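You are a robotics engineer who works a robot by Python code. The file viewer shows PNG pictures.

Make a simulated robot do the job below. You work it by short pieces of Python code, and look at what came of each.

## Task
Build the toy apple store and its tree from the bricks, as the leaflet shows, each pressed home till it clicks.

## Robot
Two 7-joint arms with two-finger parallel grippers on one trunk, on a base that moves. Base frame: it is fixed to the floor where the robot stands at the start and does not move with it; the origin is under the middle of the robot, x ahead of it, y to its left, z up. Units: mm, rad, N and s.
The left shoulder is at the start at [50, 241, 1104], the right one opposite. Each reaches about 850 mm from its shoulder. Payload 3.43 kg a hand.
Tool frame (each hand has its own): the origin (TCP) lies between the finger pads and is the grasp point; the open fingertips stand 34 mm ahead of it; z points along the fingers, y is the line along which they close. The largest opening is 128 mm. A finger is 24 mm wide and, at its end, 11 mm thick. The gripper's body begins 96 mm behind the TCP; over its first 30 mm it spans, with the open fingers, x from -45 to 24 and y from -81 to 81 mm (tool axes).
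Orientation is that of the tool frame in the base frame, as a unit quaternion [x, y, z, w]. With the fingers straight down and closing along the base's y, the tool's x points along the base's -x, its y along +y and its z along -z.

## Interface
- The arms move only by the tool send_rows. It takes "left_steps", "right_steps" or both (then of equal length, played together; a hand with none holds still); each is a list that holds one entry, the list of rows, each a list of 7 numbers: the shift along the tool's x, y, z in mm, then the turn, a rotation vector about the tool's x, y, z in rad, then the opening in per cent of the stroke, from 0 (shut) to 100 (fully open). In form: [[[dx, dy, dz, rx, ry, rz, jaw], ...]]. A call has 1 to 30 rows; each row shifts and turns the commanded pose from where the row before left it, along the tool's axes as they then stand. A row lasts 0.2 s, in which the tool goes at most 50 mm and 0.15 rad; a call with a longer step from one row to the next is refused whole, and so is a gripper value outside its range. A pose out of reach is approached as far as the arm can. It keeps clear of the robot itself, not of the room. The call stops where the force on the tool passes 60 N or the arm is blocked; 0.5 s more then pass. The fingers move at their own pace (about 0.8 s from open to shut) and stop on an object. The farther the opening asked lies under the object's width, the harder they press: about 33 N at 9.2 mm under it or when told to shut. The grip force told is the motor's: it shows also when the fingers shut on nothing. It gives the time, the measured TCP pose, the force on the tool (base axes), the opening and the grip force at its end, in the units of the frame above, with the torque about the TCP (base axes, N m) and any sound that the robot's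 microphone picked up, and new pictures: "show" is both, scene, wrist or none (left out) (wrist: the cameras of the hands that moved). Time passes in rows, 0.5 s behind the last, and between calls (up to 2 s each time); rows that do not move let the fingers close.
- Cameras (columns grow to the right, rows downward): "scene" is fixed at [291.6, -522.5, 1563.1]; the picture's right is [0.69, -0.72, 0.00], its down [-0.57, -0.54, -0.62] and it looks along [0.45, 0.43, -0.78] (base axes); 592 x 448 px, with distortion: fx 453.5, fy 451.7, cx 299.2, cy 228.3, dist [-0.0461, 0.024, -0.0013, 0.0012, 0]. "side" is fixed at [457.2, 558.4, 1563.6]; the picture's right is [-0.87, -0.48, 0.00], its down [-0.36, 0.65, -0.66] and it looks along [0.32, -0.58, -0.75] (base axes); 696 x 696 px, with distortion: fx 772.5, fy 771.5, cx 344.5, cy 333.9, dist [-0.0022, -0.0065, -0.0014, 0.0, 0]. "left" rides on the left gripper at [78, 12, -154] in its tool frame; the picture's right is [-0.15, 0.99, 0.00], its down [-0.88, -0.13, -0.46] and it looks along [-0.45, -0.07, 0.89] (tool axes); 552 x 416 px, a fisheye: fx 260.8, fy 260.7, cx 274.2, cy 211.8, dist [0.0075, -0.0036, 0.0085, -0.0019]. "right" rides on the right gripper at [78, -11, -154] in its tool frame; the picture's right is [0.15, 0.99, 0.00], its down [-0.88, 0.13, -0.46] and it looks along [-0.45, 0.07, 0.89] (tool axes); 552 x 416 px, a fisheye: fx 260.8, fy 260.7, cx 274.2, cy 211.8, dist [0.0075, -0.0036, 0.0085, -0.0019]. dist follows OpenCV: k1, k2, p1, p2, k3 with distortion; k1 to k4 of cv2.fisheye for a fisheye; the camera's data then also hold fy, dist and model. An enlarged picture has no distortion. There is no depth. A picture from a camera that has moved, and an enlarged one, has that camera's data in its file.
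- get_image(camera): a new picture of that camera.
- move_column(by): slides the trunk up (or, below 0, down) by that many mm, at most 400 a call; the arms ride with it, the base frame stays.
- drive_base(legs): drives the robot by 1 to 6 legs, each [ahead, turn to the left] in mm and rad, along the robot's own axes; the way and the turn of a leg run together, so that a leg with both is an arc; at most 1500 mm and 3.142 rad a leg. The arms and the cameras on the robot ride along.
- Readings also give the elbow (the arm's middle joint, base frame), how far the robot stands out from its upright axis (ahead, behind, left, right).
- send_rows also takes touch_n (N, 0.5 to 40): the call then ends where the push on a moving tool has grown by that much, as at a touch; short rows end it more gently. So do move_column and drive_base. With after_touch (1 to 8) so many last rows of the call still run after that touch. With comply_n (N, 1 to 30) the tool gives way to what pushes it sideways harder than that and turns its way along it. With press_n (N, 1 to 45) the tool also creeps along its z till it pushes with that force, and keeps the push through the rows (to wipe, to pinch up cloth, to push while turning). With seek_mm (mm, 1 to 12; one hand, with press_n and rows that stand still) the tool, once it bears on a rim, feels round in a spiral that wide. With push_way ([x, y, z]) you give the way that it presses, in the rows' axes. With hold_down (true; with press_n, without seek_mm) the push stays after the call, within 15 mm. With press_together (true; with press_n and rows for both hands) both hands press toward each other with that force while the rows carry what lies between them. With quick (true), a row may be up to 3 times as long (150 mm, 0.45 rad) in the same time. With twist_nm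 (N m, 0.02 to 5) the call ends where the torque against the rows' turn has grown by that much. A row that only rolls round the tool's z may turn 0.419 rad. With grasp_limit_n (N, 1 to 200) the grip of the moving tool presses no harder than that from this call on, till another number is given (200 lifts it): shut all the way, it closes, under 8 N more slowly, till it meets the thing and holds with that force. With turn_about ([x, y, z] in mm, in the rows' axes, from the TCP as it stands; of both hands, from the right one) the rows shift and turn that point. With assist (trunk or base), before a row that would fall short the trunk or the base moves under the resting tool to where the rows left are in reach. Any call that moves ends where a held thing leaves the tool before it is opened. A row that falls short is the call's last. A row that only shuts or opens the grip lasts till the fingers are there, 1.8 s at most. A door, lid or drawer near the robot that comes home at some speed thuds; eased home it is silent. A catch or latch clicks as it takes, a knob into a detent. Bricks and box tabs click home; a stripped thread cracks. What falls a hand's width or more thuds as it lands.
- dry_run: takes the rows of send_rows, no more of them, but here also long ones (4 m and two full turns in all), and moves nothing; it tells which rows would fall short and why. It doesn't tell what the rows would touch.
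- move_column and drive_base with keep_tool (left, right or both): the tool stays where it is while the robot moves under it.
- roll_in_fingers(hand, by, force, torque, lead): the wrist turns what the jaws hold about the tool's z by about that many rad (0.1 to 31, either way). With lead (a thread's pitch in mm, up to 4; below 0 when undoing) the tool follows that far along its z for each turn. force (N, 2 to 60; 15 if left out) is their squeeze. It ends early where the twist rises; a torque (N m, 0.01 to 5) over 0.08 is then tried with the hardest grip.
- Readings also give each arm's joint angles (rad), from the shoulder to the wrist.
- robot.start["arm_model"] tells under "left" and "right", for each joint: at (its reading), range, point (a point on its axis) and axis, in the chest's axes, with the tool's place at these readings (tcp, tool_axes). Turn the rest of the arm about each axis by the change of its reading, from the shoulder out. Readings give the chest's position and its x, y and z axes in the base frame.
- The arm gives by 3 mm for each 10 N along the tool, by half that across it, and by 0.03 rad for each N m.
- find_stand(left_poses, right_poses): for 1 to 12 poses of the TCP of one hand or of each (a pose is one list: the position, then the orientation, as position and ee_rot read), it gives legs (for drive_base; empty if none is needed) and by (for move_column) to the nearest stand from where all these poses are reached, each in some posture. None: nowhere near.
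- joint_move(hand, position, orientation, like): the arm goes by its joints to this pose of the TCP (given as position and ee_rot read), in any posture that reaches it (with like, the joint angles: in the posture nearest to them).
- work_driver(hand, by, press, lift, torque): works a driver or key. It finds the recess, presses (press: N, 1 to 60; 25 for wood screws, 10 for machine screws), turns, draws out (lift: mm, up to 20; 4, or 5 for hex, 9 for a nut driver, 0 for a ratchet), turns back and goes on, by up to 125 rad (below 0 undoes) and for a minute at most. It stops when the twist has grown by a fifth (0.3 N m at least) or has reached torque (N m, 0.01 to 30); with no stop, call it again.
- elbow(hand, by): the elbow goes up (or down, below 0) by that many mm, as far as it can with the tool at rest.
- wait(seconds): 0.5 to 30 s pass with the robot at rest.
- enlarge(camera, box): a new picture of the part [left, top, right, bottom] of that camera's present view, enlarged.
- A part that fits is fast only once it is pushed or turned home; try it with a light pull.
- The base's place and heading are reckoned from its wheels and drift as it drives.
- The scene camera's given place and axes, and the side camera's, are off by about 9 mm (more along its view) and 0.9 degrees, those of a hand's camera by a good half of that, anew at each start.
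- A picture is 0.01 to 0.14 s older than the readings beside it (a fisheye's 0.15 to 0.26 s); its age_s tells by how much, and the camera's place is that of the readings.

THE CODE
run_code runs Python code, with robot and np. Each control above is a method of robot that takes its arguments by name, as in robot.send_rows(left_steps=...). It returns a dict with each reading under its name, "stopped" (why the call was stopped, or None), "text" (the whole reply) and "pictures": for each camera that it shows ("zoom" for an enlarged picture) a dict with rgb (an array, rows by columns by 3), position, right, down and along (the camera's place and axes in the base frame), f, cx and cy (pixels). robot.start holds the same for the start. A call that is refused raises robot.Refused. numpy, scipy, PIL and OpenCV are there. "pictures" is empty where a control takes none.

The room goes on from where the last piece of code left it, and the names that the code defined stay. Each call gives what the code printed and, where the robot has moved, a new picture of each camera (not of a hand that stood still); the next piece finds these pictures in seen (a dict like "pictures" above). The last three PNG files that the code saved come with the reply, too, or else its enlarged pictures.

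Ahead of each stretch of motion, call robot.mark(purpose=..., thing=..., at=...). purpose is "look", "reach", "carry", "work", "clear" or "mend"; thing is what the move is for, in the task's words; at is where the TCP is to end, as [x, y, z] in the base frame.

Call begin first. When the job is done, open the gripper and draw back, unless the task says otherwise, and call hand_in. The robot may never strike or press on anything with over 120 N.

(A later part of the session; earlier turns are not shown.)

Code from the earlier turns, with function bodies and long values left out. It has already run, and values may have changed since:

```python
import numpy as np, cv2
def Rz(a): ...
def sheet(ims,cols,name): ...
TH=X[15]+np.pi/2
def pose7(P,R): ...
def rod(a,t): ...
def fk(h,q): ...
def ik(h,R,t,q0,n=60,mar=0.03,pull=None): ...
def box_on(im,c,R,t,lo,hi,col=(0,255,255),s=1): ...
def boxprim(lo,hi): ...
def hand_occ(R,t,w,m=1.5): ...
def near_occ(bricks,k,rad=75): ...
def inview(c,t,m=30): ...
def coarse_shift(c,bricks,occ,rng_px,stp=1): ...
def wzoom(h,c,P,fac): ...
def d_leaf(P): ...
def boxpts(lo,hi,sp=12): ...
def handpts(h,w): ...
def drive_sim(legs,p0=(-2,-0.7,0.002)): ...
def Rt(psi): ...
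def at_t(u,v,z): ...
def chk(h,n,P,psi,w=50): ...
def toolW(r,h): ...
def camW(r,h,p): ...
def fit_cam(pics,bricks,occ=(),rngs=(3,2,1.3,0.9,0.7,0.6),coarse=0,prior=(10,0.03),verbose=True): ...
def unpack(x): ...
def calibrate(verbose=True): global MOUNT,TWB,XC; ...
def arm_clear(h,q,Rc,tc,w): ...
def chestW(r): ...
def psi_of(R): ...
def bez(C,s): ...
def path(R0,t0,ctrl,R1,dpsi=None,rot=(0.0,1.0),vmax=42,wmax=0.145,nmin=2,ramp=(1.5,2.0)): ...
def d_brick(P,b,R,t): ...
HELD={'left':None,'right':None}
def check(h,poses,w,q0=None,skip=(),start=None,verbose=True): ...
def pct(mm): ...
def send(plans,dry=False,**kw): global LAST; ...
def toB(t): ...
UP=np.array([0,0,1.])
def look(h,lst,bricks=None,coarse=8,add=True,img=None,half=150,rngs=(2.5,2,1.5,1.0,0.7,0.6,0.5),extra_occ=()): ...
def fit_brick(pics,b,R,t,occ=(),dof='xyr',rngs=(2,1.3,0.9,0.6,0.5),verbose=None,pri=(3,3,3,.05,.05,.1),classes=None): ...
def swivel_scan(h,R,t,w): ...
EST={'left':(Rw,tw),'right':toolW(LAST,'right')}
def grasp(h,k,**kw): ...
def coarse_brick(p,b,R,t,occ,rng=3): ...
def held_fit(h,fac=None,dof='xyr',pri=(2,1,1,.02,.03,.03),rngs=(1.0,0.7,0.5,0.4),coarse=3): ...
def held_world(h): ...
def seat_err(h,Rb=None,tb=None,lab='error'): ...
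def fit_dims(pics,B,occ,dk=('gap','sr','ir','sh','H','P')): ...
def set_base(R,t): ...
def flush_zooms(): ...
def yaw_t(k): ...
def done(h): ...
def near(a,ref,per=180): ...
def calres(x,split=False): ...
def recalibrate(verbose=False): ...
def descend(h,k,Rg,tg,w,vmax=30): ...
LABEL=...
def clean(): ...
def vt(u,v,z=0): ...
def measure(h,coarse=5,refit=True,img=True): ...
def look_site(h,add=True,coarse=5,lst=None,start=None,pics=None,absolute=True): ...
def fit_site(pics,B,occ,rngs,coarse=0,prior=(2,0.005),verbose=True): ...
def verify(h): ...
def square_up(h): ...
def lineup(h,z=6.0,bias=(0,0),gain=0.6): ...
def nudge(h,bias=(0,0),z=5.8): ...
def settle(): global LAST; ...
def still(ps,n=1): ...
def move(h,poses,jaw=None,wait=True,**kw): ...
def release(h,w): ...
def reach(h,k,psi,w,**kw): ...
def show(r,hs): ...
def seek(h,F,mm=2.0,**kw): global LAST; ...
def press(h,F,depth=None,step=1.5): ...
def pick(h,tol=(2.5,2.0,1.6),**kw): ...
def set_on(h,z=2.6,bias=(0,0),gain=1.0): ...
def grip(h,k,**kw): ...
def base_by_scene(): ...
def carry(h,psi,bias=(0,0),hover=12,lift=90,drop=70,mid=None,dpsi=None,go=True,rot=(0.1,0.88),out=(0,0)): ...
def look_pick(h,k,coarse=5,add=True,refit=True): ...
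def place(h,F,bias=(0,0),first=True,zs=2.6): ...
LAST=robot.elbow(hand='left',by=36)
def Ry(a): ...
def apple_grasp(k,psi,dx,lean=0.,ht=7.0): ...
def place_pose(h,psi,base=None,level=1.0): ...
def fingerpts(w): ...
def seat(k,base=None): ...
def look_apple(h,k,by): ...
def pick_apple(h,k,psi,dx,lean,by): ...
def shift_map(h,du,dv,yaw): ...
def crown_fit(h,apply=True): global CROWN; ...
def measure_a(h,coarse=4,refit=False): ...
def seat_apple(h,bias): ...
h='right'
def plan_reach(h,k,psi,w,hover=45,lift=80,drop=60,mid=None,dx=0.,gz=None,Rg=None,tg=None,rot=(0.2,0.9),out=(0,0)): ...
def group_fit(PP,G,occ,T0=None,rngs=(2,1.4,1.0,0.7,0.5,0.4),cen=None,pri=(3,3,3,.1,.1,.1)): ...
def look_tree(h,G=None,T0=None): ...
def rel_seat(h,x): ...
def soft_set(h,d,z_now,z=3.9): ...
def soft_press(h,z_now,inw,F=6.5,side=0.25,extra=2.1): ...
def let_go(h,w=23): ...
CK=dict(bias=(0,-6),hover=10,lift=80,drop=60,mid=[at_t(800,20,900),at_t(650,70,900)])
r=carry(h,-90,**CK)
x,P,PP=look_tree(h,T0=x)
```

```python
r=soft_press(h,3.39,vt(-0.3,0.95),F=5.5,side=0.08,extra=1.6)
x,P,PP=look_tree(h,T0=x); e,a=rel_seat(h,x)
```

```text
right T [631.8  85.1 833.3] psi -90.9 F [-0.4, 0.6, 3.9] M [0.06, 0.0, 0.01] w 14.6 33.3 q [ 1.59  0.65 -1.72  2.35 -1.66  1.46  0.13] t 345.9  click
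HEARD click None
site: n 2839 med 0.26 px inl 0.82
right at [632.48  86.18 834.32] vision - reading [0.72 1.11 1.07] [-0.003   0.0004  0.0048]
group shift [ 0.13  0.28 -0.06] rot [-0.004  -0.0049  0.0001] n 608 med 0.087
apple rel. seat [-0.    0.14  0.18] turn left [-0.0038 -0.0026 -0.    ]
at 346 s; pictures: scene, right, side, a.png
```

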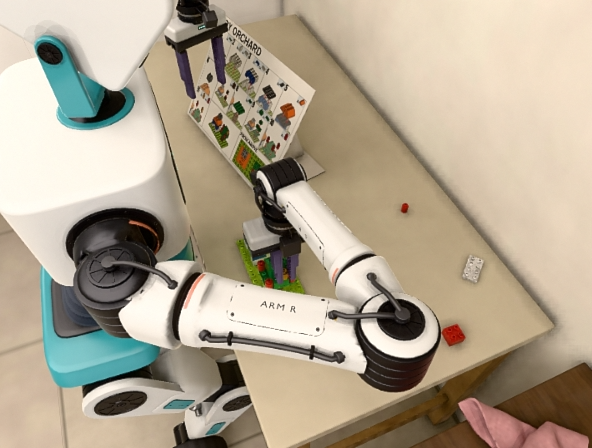

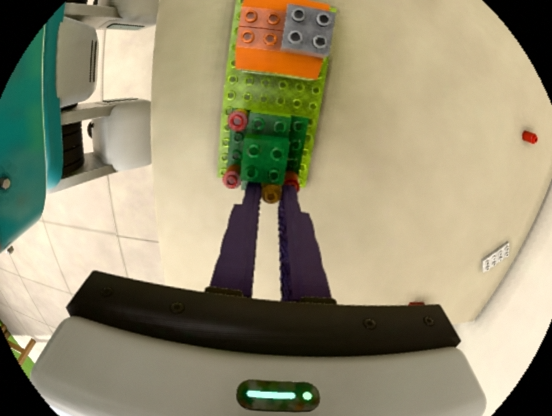

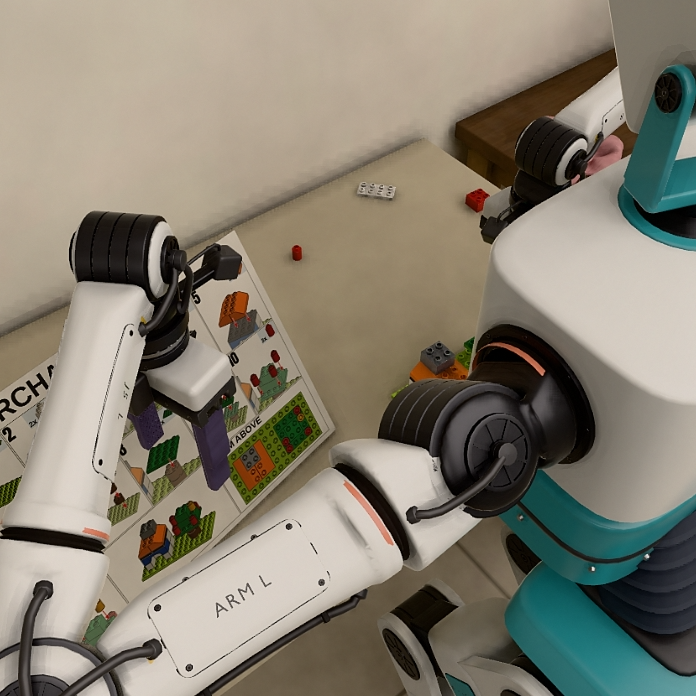

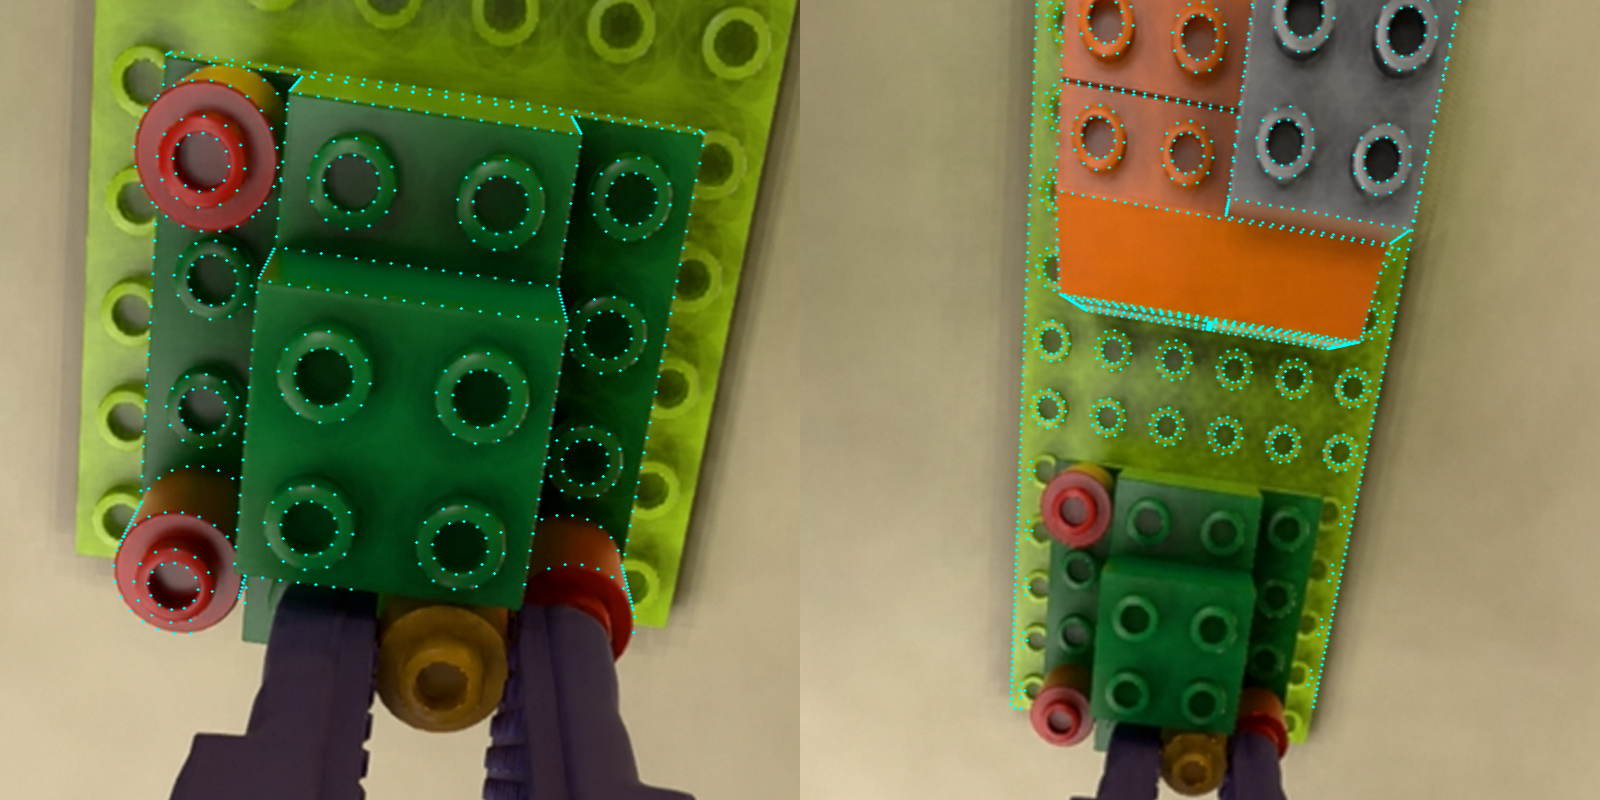

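```python
r=let_go(h); print(r.get('heard'))
k='r4'; Rg,tg=apple_grasp(k,5,-6.3,11)
KW=dict(hover=38,lift=85,drop=70,Rg=Rg,tg=tg,mid=[at_t(700,90,915),at_t(880,160,890)],out=(0,-7),rot=(0.2,0.92))
ps,jaws,c=plan_reach(h,k,5,28,**KW)
print([(Rz(TH).T@p[1]).round(0).tolist() for p in ps],[round(psi_of(p[0])) for p in ps]); ok=send({h:(ps,jaws,EST[h])},dry=True)
print([j['range'] for j in robot.start['arm_model']['right']['joints']] if 'joints' in robot.start['arm_model']['right'] else robot.start['arm_model']['right'])
ps2=ps+still(path(*ps[-1],[tg+UP*20,tg],Rg,vmax=20),1); c=check(h,ps2,28,start=EST[h]); send({h:(ps2,pct(28),EST[h])},dry=True)
```

```text
right T [632.   84.8 832.8] psi -90.8 F [-0.5, -0.4, -0.4] M [0.01, 0.01, 0.02] w 23.4 0.0 q [ 1.58  0.64 -1.72  2.35 -1.66  1.47  0.13] t 346.5  
None
right rows 18 ik err 0.0 leaflet: hand 154 arm 161 fingers (2.6, 'g22', 0) held (999, '') end q [ 1.47 -0.09 -1.67  0.68 -1.69  1.29 -2.44] elbow z 1070
[[632.0, 85.0, 841.0], [633.0, 83.0, 862.0], [638.0, 82.0, 886.0], [647.0, 84.0, 895.0], [661.0, 87.0, 901.0], [678.0, 92.0, 904.0], [700.0, 99.0, 904.0], [725.0, 107.0, 903.0], [752.0, 116.0, 901.0], [781.0, 126.0, 897.0], [812.0, 137.0, 892.0], [844.0, 149.0, 885.0], [876.0, 160.0, 877.0], [907.0, 172.0, 866.0], [937.0, 184.0, 851.0], [962.0, 194.0, 830.0], [971.0, 198.0, 808.0], [971.0, 198.0, 799.0]] [-91, -91, -88, -80, -72, -64, -56, -49, -41, -34, -27, -20, -14, -7, -1, 5, 5, 5]
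dry: every row is in reach
{'at': [-0.31206, 2.01638, 0.49428, 2.03488, -1.12801, 1.50971, -2.5117], 'range': [[-1.15192, 2.96706], [-0.40143, 2.56563], [-2.56563, 2.56563], [0.03491, 2.51327], [-2.86234, 2.86234], [-2.00713, 2.00713], [-3.00197, 3.00197]], 'point': [[50.0, -176.7, 0.0], [50.0, -241.1, 0.0], [62.3, -325.1, 38.1], [110.4, -516.8, 129.9], [199.0, -474.8, 132.6], [363.7, -355.1, 120.2], [363.7, -355.1, 65.2]], 'axis': [[0.0, -1.0, 0.0], [-0.9517, 0.0, 0.307], [0.1323, -0.9023, 0.4102], [-0.2076, 0.3794, 0.9016], [0.8075, 0.5867, -0.061], [-0.5879, 0.809, -0.0006], [0.0004, -0.0004, -1.0]], 'slides': [False, False, False, False, False, False, False], 'tcp': [363.8, -355.2, -115.8], 'tool_axes': [[-1.0, 0.0015, -0.0004], [0.0015, 1.0, -0.0004], [0.0004, -0.0004, -1.0]]}
right rows 22 ik err 0.0 leaflet: hand 154 arm 157 fingers (2.6, 'g22', 0) held (999, '') end q [ 1.41 -0.12 -1.69  0.61 -1.71  1.23 -2.47] elbow z 1049
dry: every row is in reach
at 347 s; pictures: scene, right, side
```

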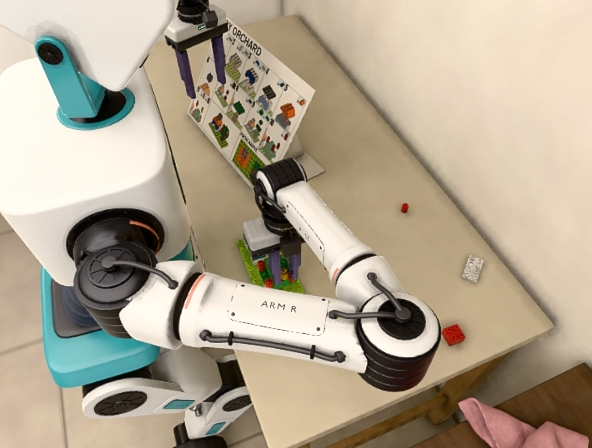

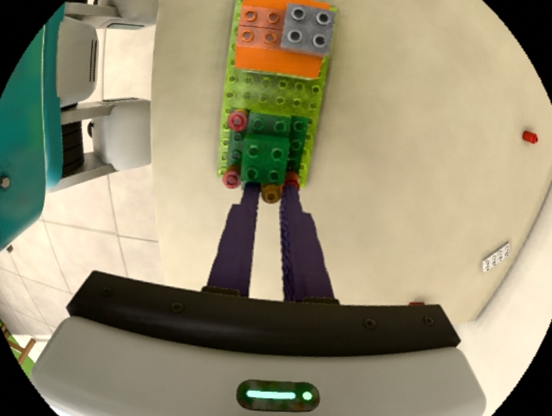

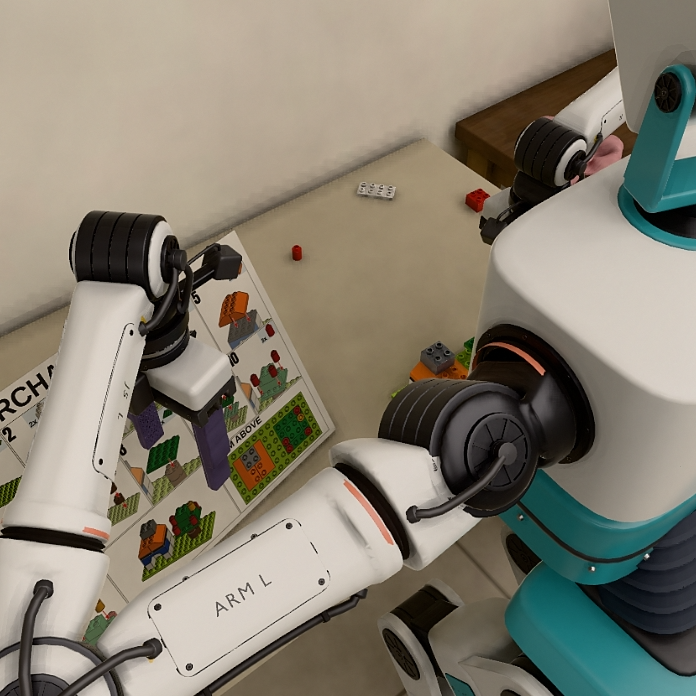

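```python
r=reach(h,k,5,28,**KW); print(r.get('heard'))
im1=look_apple(h,k,'loose'); sheet([im1],1,'a.png')
```

```text
right rows 18 ik err 0.0 leaflet: hand 154 arm 161 fingers (2.6, 'g22', 0) held (999, '') end q [ 1.47 -0.09 -1.67  0.68 -1.69  1.29 -2.44] elbow z 1070
dry: every row is in reach
right T [970.5 195.3 796.9] psi 4.9 F [0.0, -0.4, -0.6] M [-0.01, 0.0, 0.01] w 28.6 0.0 q [ 1.46 -0.08 -1.66  0.69 -1.7   1.28 -2.44] t 350.6  
None
coarse [-0.6  1.2] 1.77
fit_cam n 362 med px 0.39 inl 0.81 dx [-1.33  0.09 -0.06] [ 0.0012 -0.0009  0.0029]
right vision - reading [-1.26  0.06  0.01] [ 0.0015 -0.0004  0.0029]
right at [969.53 195.5  796.89] r4 in tool [-0.15  2.11 77.16] ['wpl']
r4 n 87 med 0.059 inl 0.98 shift(T) [-0.02 -0.05  0.  ] [0. 0. 0.]
apple moved in the map by [-0.02 -0.05  0.  ]
at 351 s; pictures: scene, right, side, a.png
```

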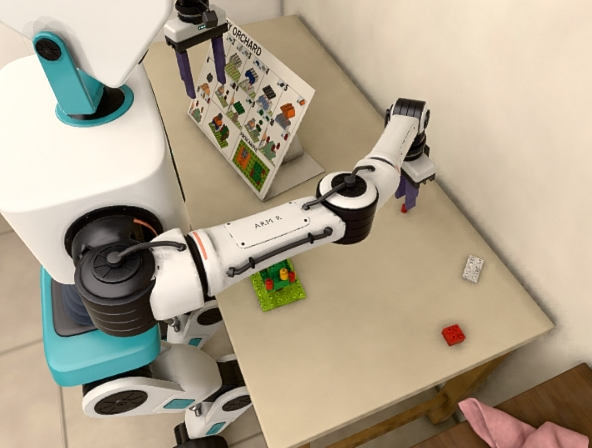

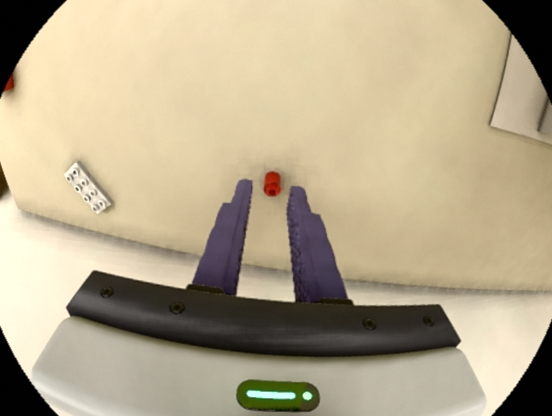

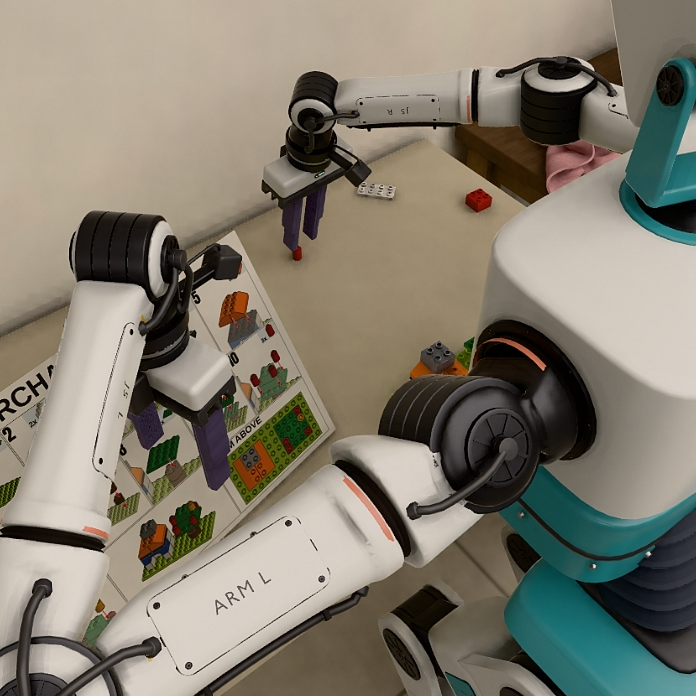

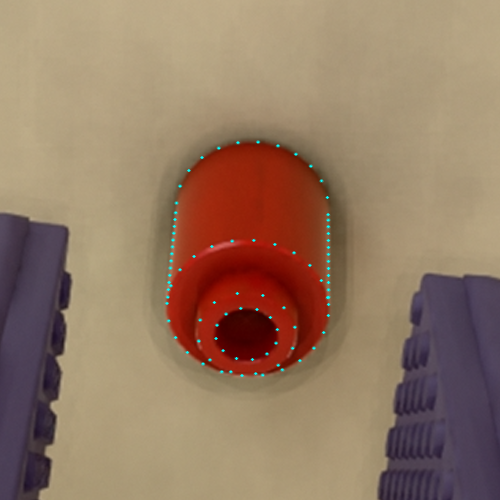

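```python
r=pick_apple(h,k,5,-6.3,11,'loose')
print(HELD[h])
CK=dict(bias=(0,6),hover=10,lift=80,drop=70,mid=[at_t(820,170,900),at_t(640,160,910)])
carry(h,-90,go=False,**CK)
```

```text
coarse [-0.6  1.2] 1.76
fit_cam n 362 med px 0.40 inl 0.79 dx [-1.31  0.13 -0.15] [ 0.0008 -0.0009  0.0029]
right vision - reading [-1.24  0.06 -0.07] [ 0.0011 -0.0005  0.0029]
right at [969.55 195.51 796.8 ] r4 in tool [-0.11  2.09 77.07] ['wpl']
r4 n 87 med 0.067 inl 0.98 shift(T) [-0.02 -0.02  0.  ] [0. 0. 0.]
apple moved in the map by [-0.02 -0.02  0.  ]
right rows 4 ik err 0.0 leaflet: hand 155 arm 157 fingers (6.1, 'r4', 1) held (999, '') end q [ 1.39 -0.12 -1.68  0.6  -1.72  1.22 -2.48] elbow z 1051
right T [971.8 196.9 761.9] psi 4.9 F [0.2, 0.4, -0.1] M [0.02, 0.0, -0.01] w 28.6 0.0 q [ 1.4  -0.13 -1.68  0.58 -1.71  1.23 -2.49] t 352.1  
coarse [-1.   0.5] 1.61
fit_cam n 363 med px 0.44 inl 0.79 dx [ 0.07  1.28 -0.12] [-0.0011  0.0007  0.0017]
right vision - reading [-0.51  1.22 -0.17] [-0.0013  0.0002  0.0017]
right at [971.24 197.95 761.81] r4 in tool [-4.9  -0.05 42.34] ['wpl']
r4 n 84 med 0.077 inl 1.00 shift(T) [0.05 0.03 0.  ] [0. 0. 0.]
apple moved in the map by [0.05 0.03 0.  ]
to go [ 0.02 -0.07 -0.  ]
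right T [971.8 196.6 762.1] psi 4.9 F [-0.4, 0.5, 0.1] M [0.02, -0.01, 0.01] w 14.2 32.9 q [ 1.4  -0.13 -1.68  0.58 -1.71  1.23 -2.48] t 353.4  
held n 65 med 0.070 inl 0.95 shift(T) [ 0.08 -0.06  0.  ] [0. 0. 0.]
  (6 dof) n 67 med 0.091 inl 0.90 shift(T) [ 0.73  0.16 -1.06] [0.0044 0.0121 0.0192]
in tool [-4.86 -0.09 42.33] z axis [-0.189  0.    -0.982] yaw -180.00
('r4', array([[-9.81982775e-01,  1.81200804e-16, -1.88970444e-01],
       [-2.06846854e-16,  1.00000000e+00,  5.71474114e-17],
       [ 1.88970444e-01, -9.38059420e-17, -9.81982775e-01]]), array([-4.85945578, -0.08646235, 42.33310732]))
right rows 17 ik err 0.0 leaflet: hand 126 arm 148 fingers (8.6, 'g22', 16) held (5.9, 'g24', 16) end q [ 1.57  0.19 -1.69  2.11 -1.56  1.65  0.35] elbow z 1105
dry: every row is in reach
end psi -90.5
[[971.0, 198.0, 772.0], [964.0, 197.0, 800.0], [943.0, 194.0, 822.0], [916.0, 190.0, 839.0], [885.0, 186.0, 853.0], [852.0, 181.0, 865.0], [818.0, 177.0, 875.0], [784.0, 174.0, 883.0], [750.0, 170.0, 890.0], [718.0, 167.0, 895.0], [688.0, 164.0, 898.0], [661.0, 162.0, 898.0], [640.0, 161.0, 895.0], [625.0, 160.0, 887.0], [618.0, 159.0, 870.0], [617.0, 159.0, 849.0], [617.0, 159.0, 843.0]]
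at 353 s; pictures: scene, right, side, a.png
```

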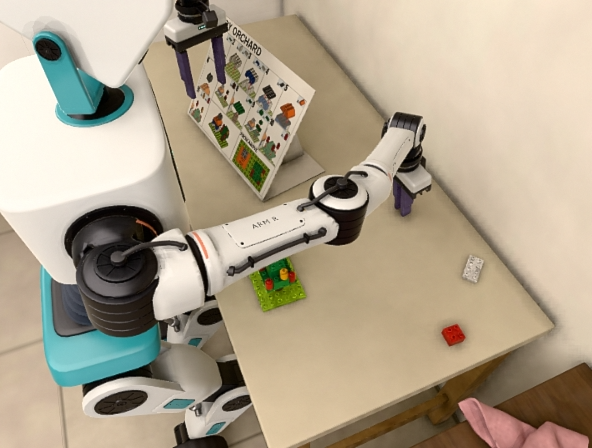

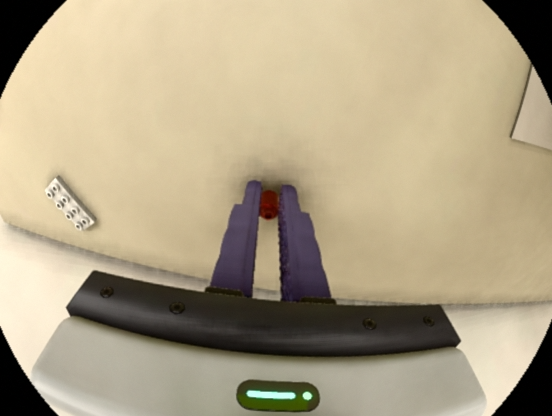

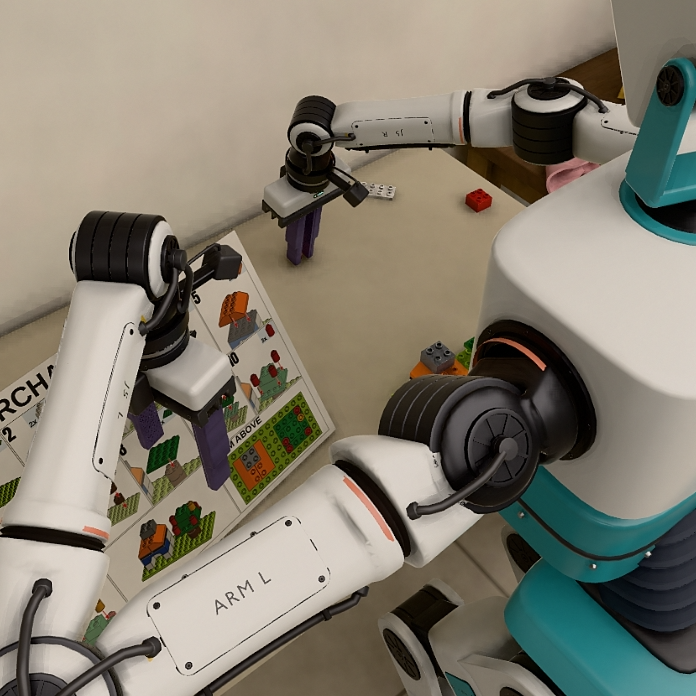

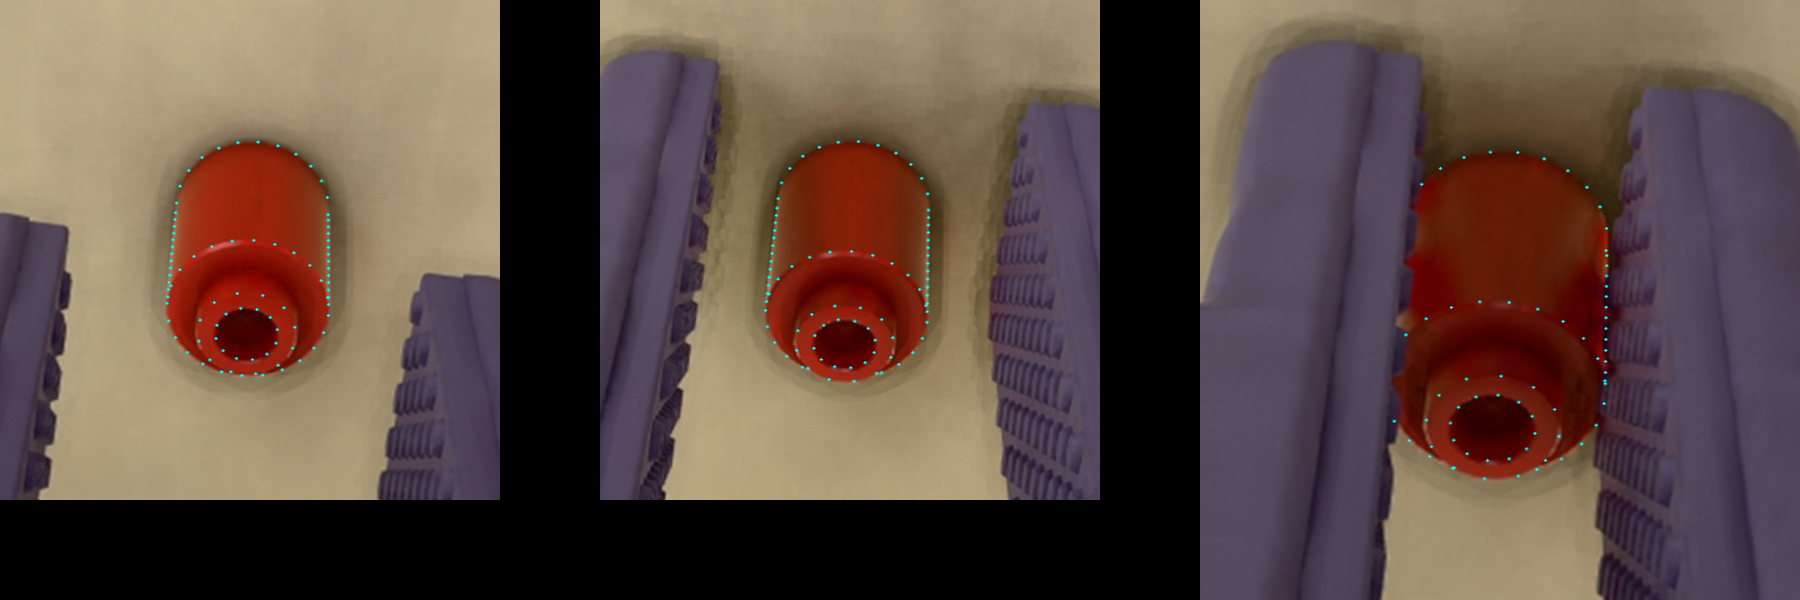

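```python
r=carry(h,-90,**CK); print(r.get('heard'))
e,yw=measure_a(h,5,True)
```

```text
right rows 17 ik err 0.0 leaflet: hand 126 arm 148 fingers (8.6, 'g22', 16) held (5.9, 'g24', 16) end q [ 1.57  0.19 -1.69  2.11 -1.56  1.65  0.35] elbow z 1105
dry: every row is in reach
end psi -90.5
right T [618.  160.6 841.5] psi -90.7 F [0.3, 0.8, 0.3] M [-0.01, 0.01, -0.01] w 14.2 33.1 q [ 1.6   0.18 -1.7   2.11 -1.54  1.63  0.35] t 357.5  
None
site: n 3451 med 0.29 px inl 0.83
right at [618.3  162.03 841.94] last step 0.01 vision - reading [0.21 1.56 0.39] [-0.0004 -0.0015  0.0027]
crown shift [ 0.33 -0.19 -0.1 ] n 107 med 0.089
held n 66 med 0.087 inl 0.85 shift(T) [0.04 0.05 0.  ] [0. 0. 0.]
  (6 dof) n 66 med 0.061 inl 0.88 shift(T) [-0.02  0.4   0.48] [ 0.0022 -0.0069  0.0005]
in tool [-4.810e+00 -4.000e-02  4.232e+01] z axis [-0.189  0.    -0.982] yaw -180.00
error u,v,z [1.07 8.75 9.62] yaw 0.0000 tilt [-0.0039  0.0081]
at 358 s; pictures: scene, right, side, a.png
```

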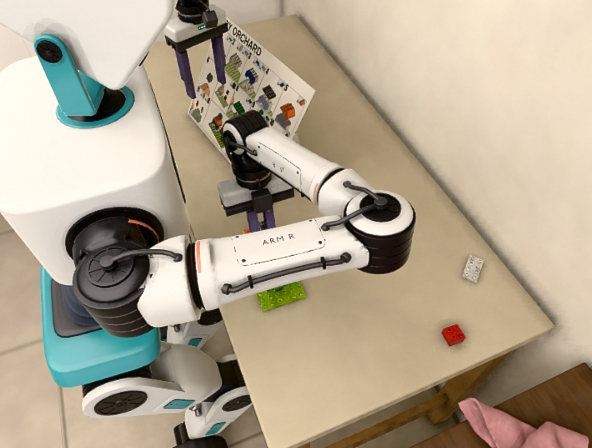

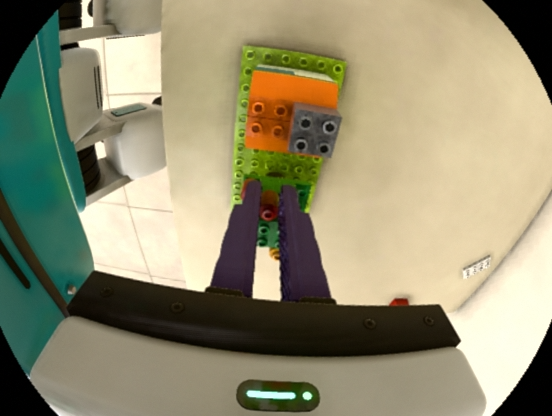

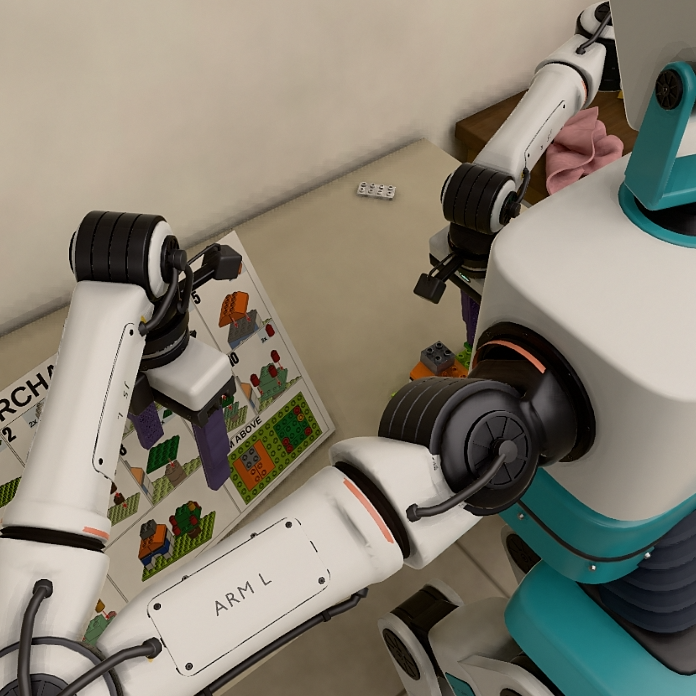

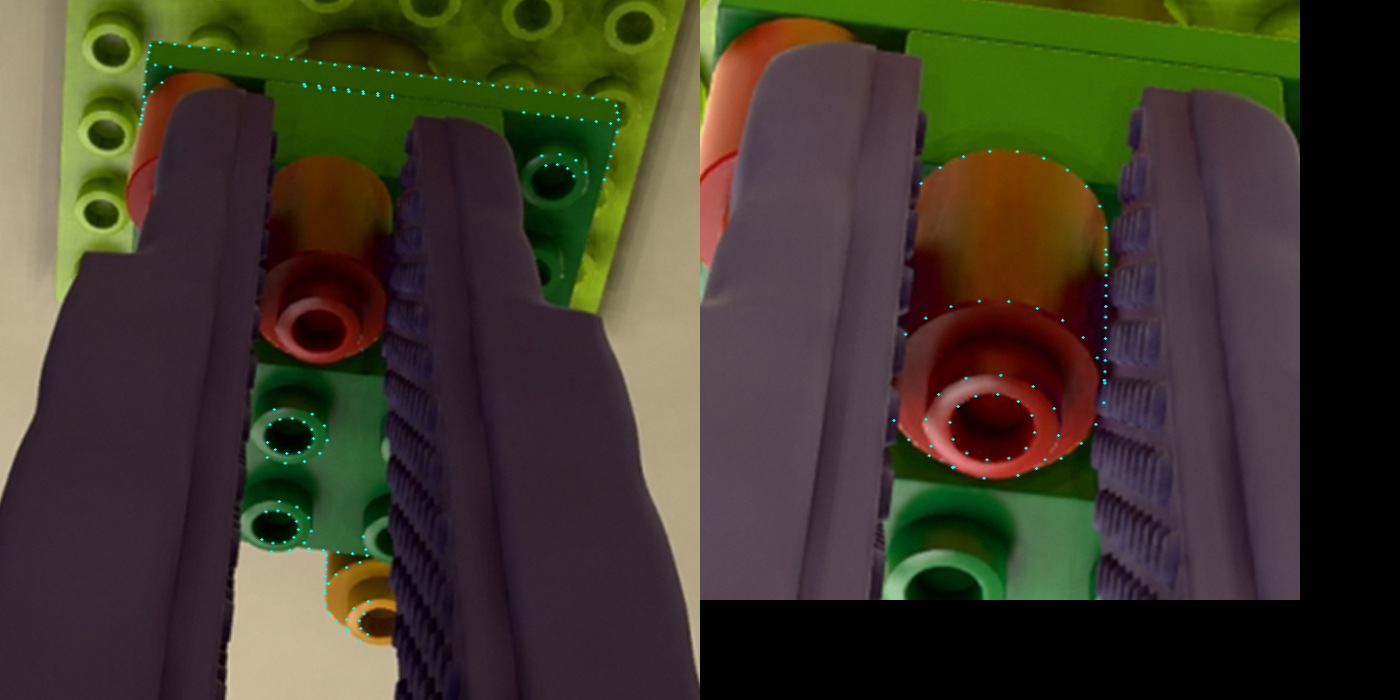

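```python
lineup(h,z=6.0,bias=(0,0.9)); print('force',(Rz(TH).T@np.array(LAST[h+'_mean force'])).round(2))
e,yw=measure_a(h,3,True)
```

```text
right T [617.  152.8 838.5] psi -90.7 F [0.8, 0.0, 0.8] M [-0.01, -0.01, 0.02] w 14.2 33.4 q [ 1.6   0.21 -1.71  2.13 -1.55  1.62  0.34] t 359.0  
force [-0.34 -0.34 -0.07]
site: n 3612 med 0.26 px inl 0.86
right at [617.18 153.93 838.48] last step 0.00 vision - reading [-0.04  1.12 -0.08] [ 0.0006 -0.0006  0.0034]
crown shift [-0.08 -0.07 -0.03] n 157 med 0.109
held n 66 med 0.102 inl 0.83 shift(T) [ 0.05 -0.01  0.  ] [0. 0. 0.]
  (6 dof) n 67 med 0.055 inl 0.85 shift(T) [-0.04  0.55  0.66] [ 0.0052 -0.0053 -0.0005]
in tool [-4.83  0.   42.33] z axis [-0.189  0.    -0.982] yaw -180.00
error u,v,z [-0.27  0.86  6.14] yaw 0.0000 tilt [0.0047 0.0044]
at 360 s; pictures: scene, right, side, a.png
```

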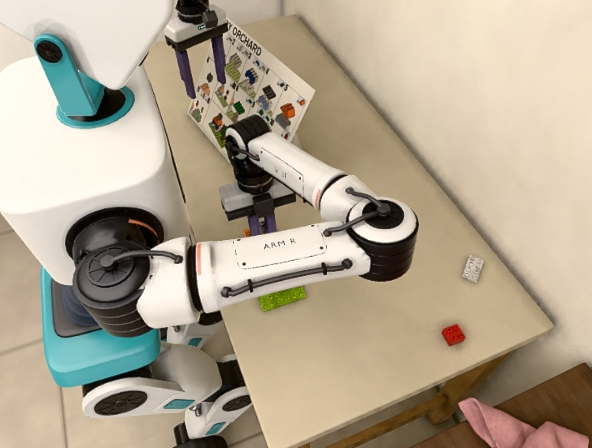

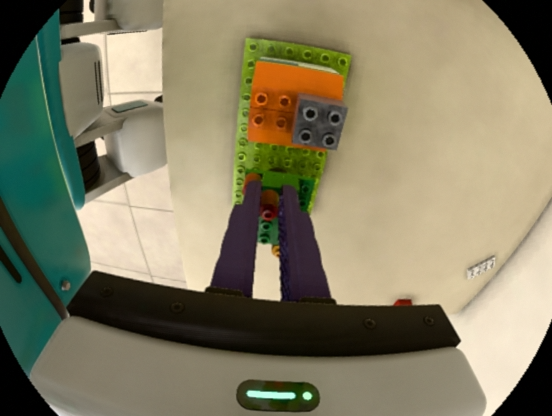

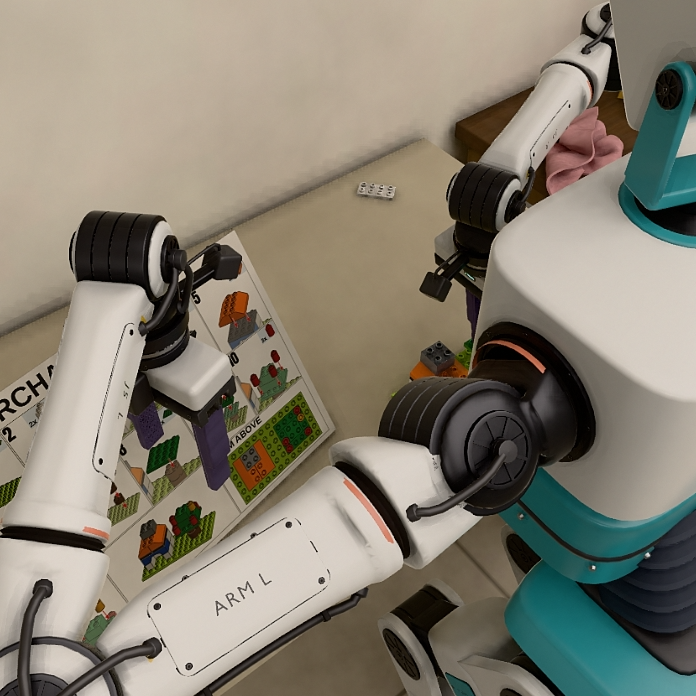

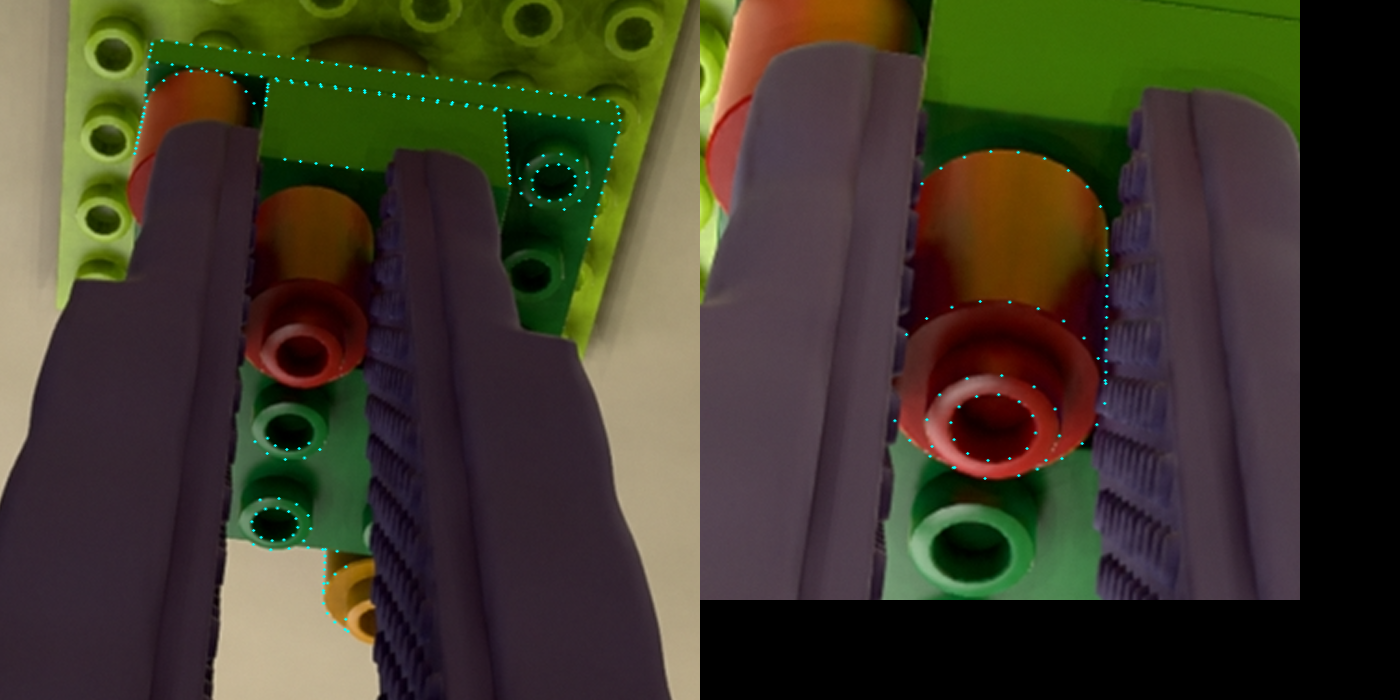

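```python
soft_set(h,(0.1,-0.9),6.14,z=3.5)
e,yw=measure_a(h,3,True)
```

```text
right T [617.1 153.  835.4] psi -90.7 F [0.2, 0.5, 3.2] M [-0.04, 0.0, -0.02] w 14.2 33.1 q [ 1.59  0.21 -1.72  2.13 -1.56  1.62  0.34] t 360.4  
force [0.1  0.29 2.36] None
site: n 3553 med 0.29 px inl 0.84
right at [617.16 154.28 836.6 ] last step 0.01 vision - reading [0.01 1.28 1.24] [-0.0003 -0.0017  0.0042]
crown shift [-0.01  0.26 -0.07] n 150 med 0.087
held n 66 med 0.106 inl 0.88 shift(T) [-0.02 -0.    0.  ] [0. 0. 0.]
  (6 dof) n 67 med 0.058 inl 0.87 shift(T) [-0.02  0.61  0.72] [ 0.0057 -0.0053  0.0106]
in tool [-4.830e+00 -1.000e-02  4.233e+01] z axis [-0.189  0.    -0.982] yaw 180.00
error u,v,z [-0.24  0.9   4.34] yaw 0.0000 tilt [0.0037 0.0052]
at 361 s; pictures: scene, side, a.png
```

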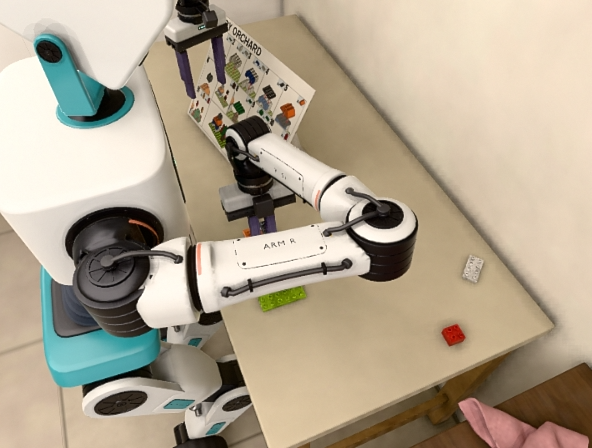

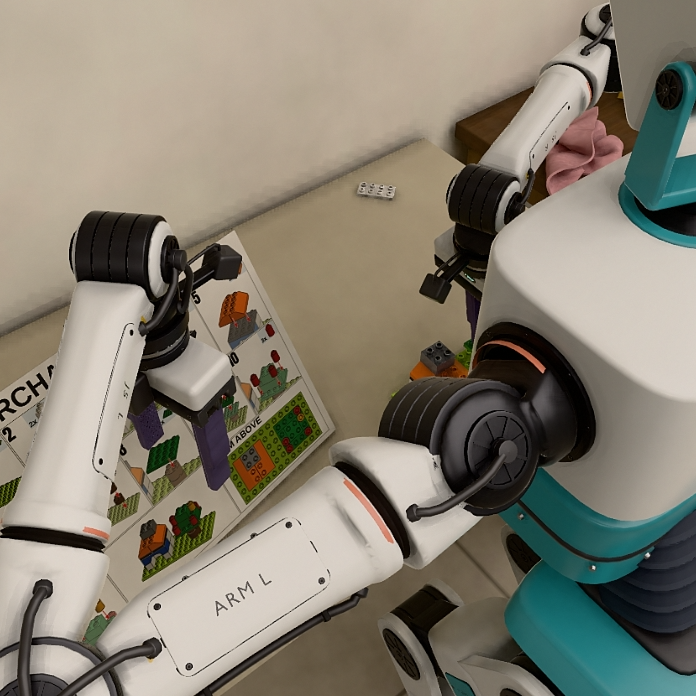

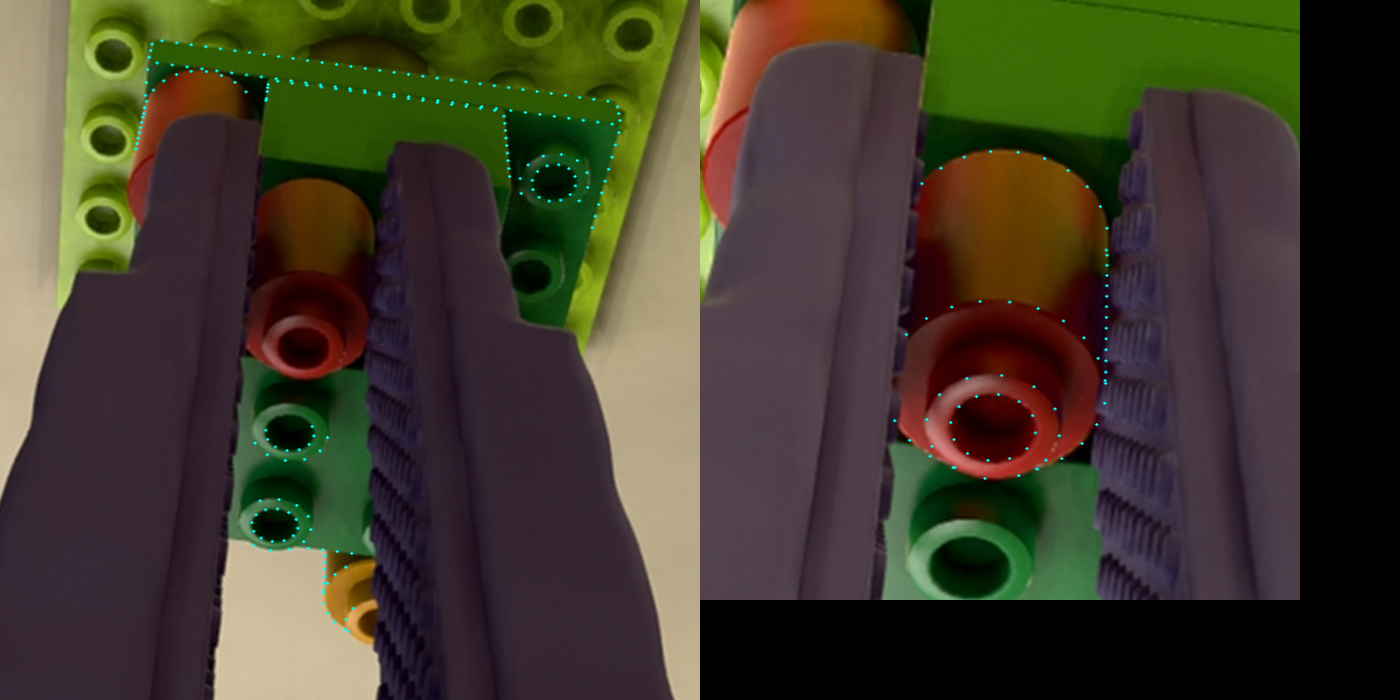

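```python
R0,t0=EST[h]; dd=vt(0.2,-1.05)
robot.mark(purpose='carry',thing=LABEL[k],at=toB(seat(k)[1]-R0@HELD[h][2]))
r=move(h,[(R0,t0+dd*0.3+UP*0.6),(R0,t0+dd+UP*0.6),(R0,t0+dd+UP*0.3),(R0,t0+dd-UP*0.1)]); print('force',(Rz(TH).T@np.array(LAST[h+'_mean force'])).round(2),r.get('heard'))
EST[h]=(R0,t0+dd-UP*0.6)
e,yw=measure_a(h,3,True)
```

```text
right T [617.4 150.9 834.8] psi -90.7 F [0.3, 0.8, -1.2] M [0.01, 0.03, -0.03] w 14.2 32.7 q [ 1.59  0.22 -1.72  2.13 -1.56  1.62  0.34] t 361.8  
force [0.1  0.45 0.02] None
site: n 3562 med 0.28 px inl 0.85
right at [617.66 153.   836.42] last step 0.01 vision - reading [0.28 2.08 1.56] [ 0.0009 -0.001   0.0031]
crown shift [-0.05 -0.05 -0.15] n 158 med 0.094
held n 66 med 0.099 inl 0.88 shift(T) [0.03 0.01 0.  ] [0. 0. 0.]
  (6 dof) n 66 med 0.059 inl 0.89 shift(T) [-0.05  0.68  0.81] [ 0.0044 -0.0052  0.0084]
in tool [-4.820e+00  1.000e-02  4.233e+01] z axis [-0.189  0.    -0.982] yaw 180.00
error u,v,z [ 0.29 -0.27  4.29] yaw 0.0000 tilt [0.0044 0.0041]
at 362 s; pictures: scene, side, a.png
```

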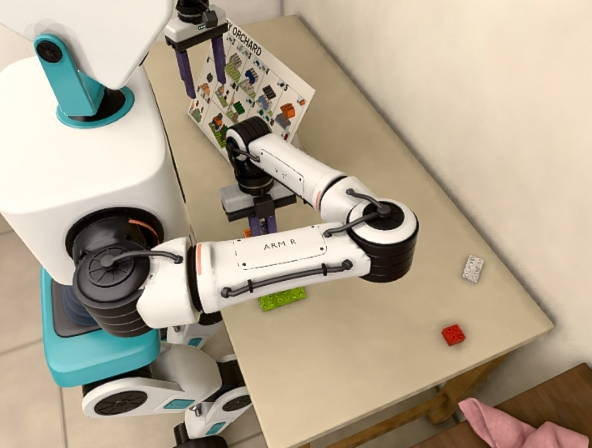

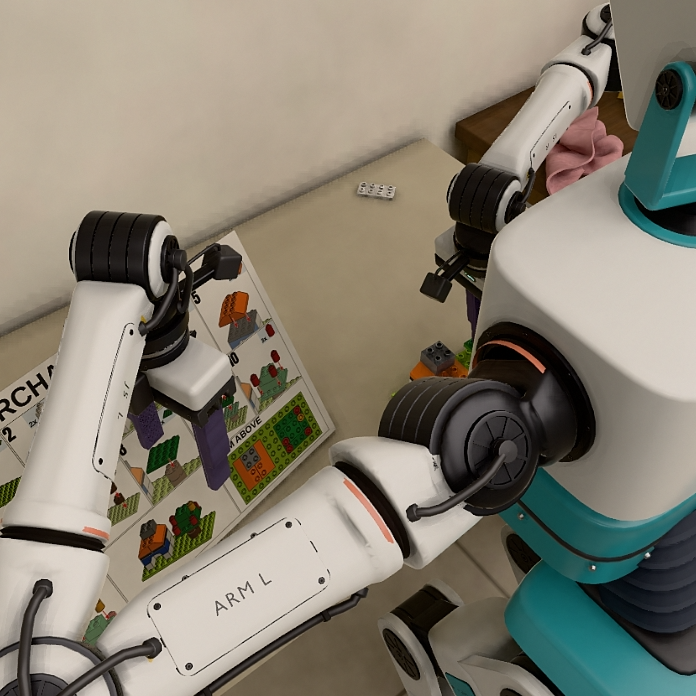

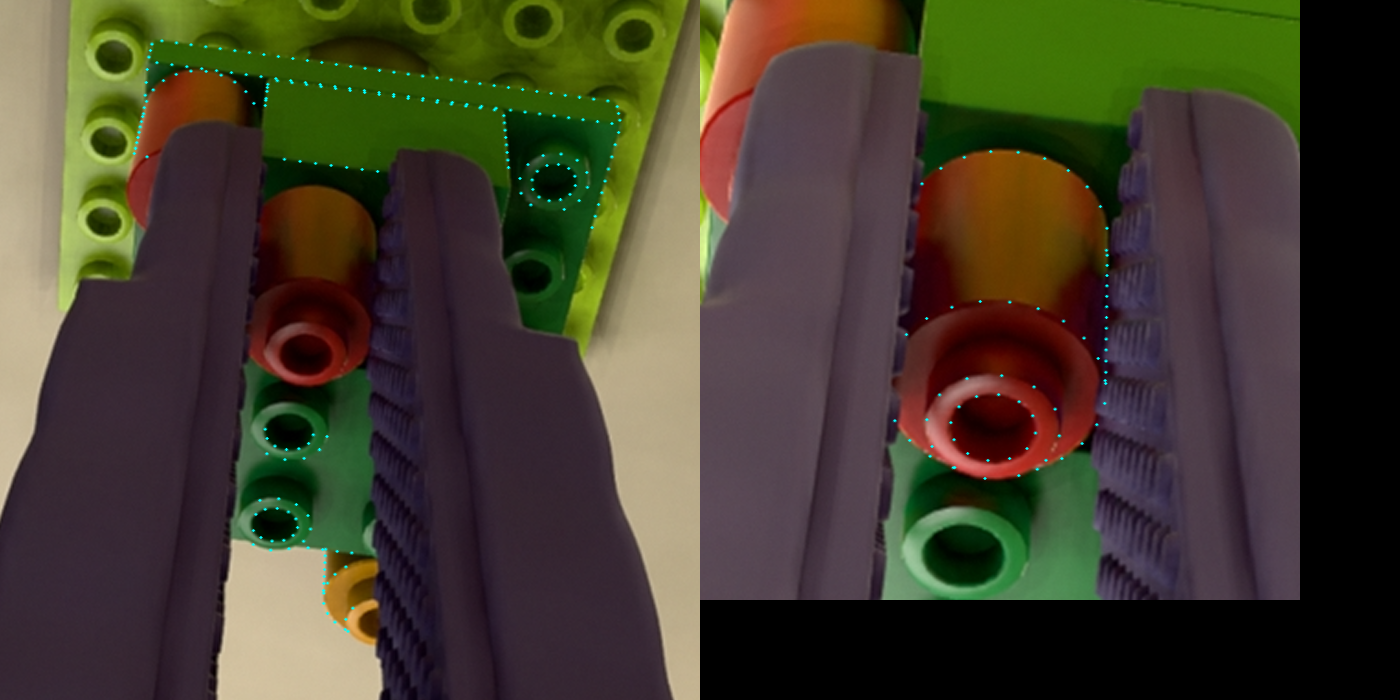

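```python
r=soft_press(h,4.29,vt(-0.7,-0.7),F=6.0,side=0.15,extra=2.2)
e,yw=measure_a(h,3,True)
```

```text
right T [616.  152.2 831.8] psi -90.7 F [-0.8, 0.1, 0.4] M [-0.02, -0.01, 0.01] w 14.2 33.4 q [ 1.58  0.21 -1.73  2.13 -1.57  1.62  0.34] t 365.6 stopped in row 13 (right hand): the force on the tool changed by as much as click
HEARD click stopped in row 13 (right hand): the force on the tool changed by as much as was asked; the commanded pose now lies on the row's line, as far along as the tool got
site: n 3722 med 0.29 px inl 0.84
right at [617.39 153.67 832.26] last step 0.01 vision - reading [1.42 1.5  0.5 ] [ 0.0004 -0.001   0.0032]
crown shift [-0.04  0.12 -0.21] n 142 med 0.091
held n 67 med 0.087 inl 0.87 shift(T) [-0.01  0.01  0.  ] [0. 0. 0.]
  (6 dof) n 67 med 0.059 inl 0.84 shift(T) [-0.02  0.34  0.4 ] [ 0.0048 -0.0057  0.0068]
in tool [-4.82  0.   42.32] z axis [-0.189  0.    -0.982] yaw 180.00
error u,v,z [0.06 0.26 0.34] yaw 0.0000 tilt [0.0043 0.0045]
at 366 s; pictures: scene, right, side, a.png
```

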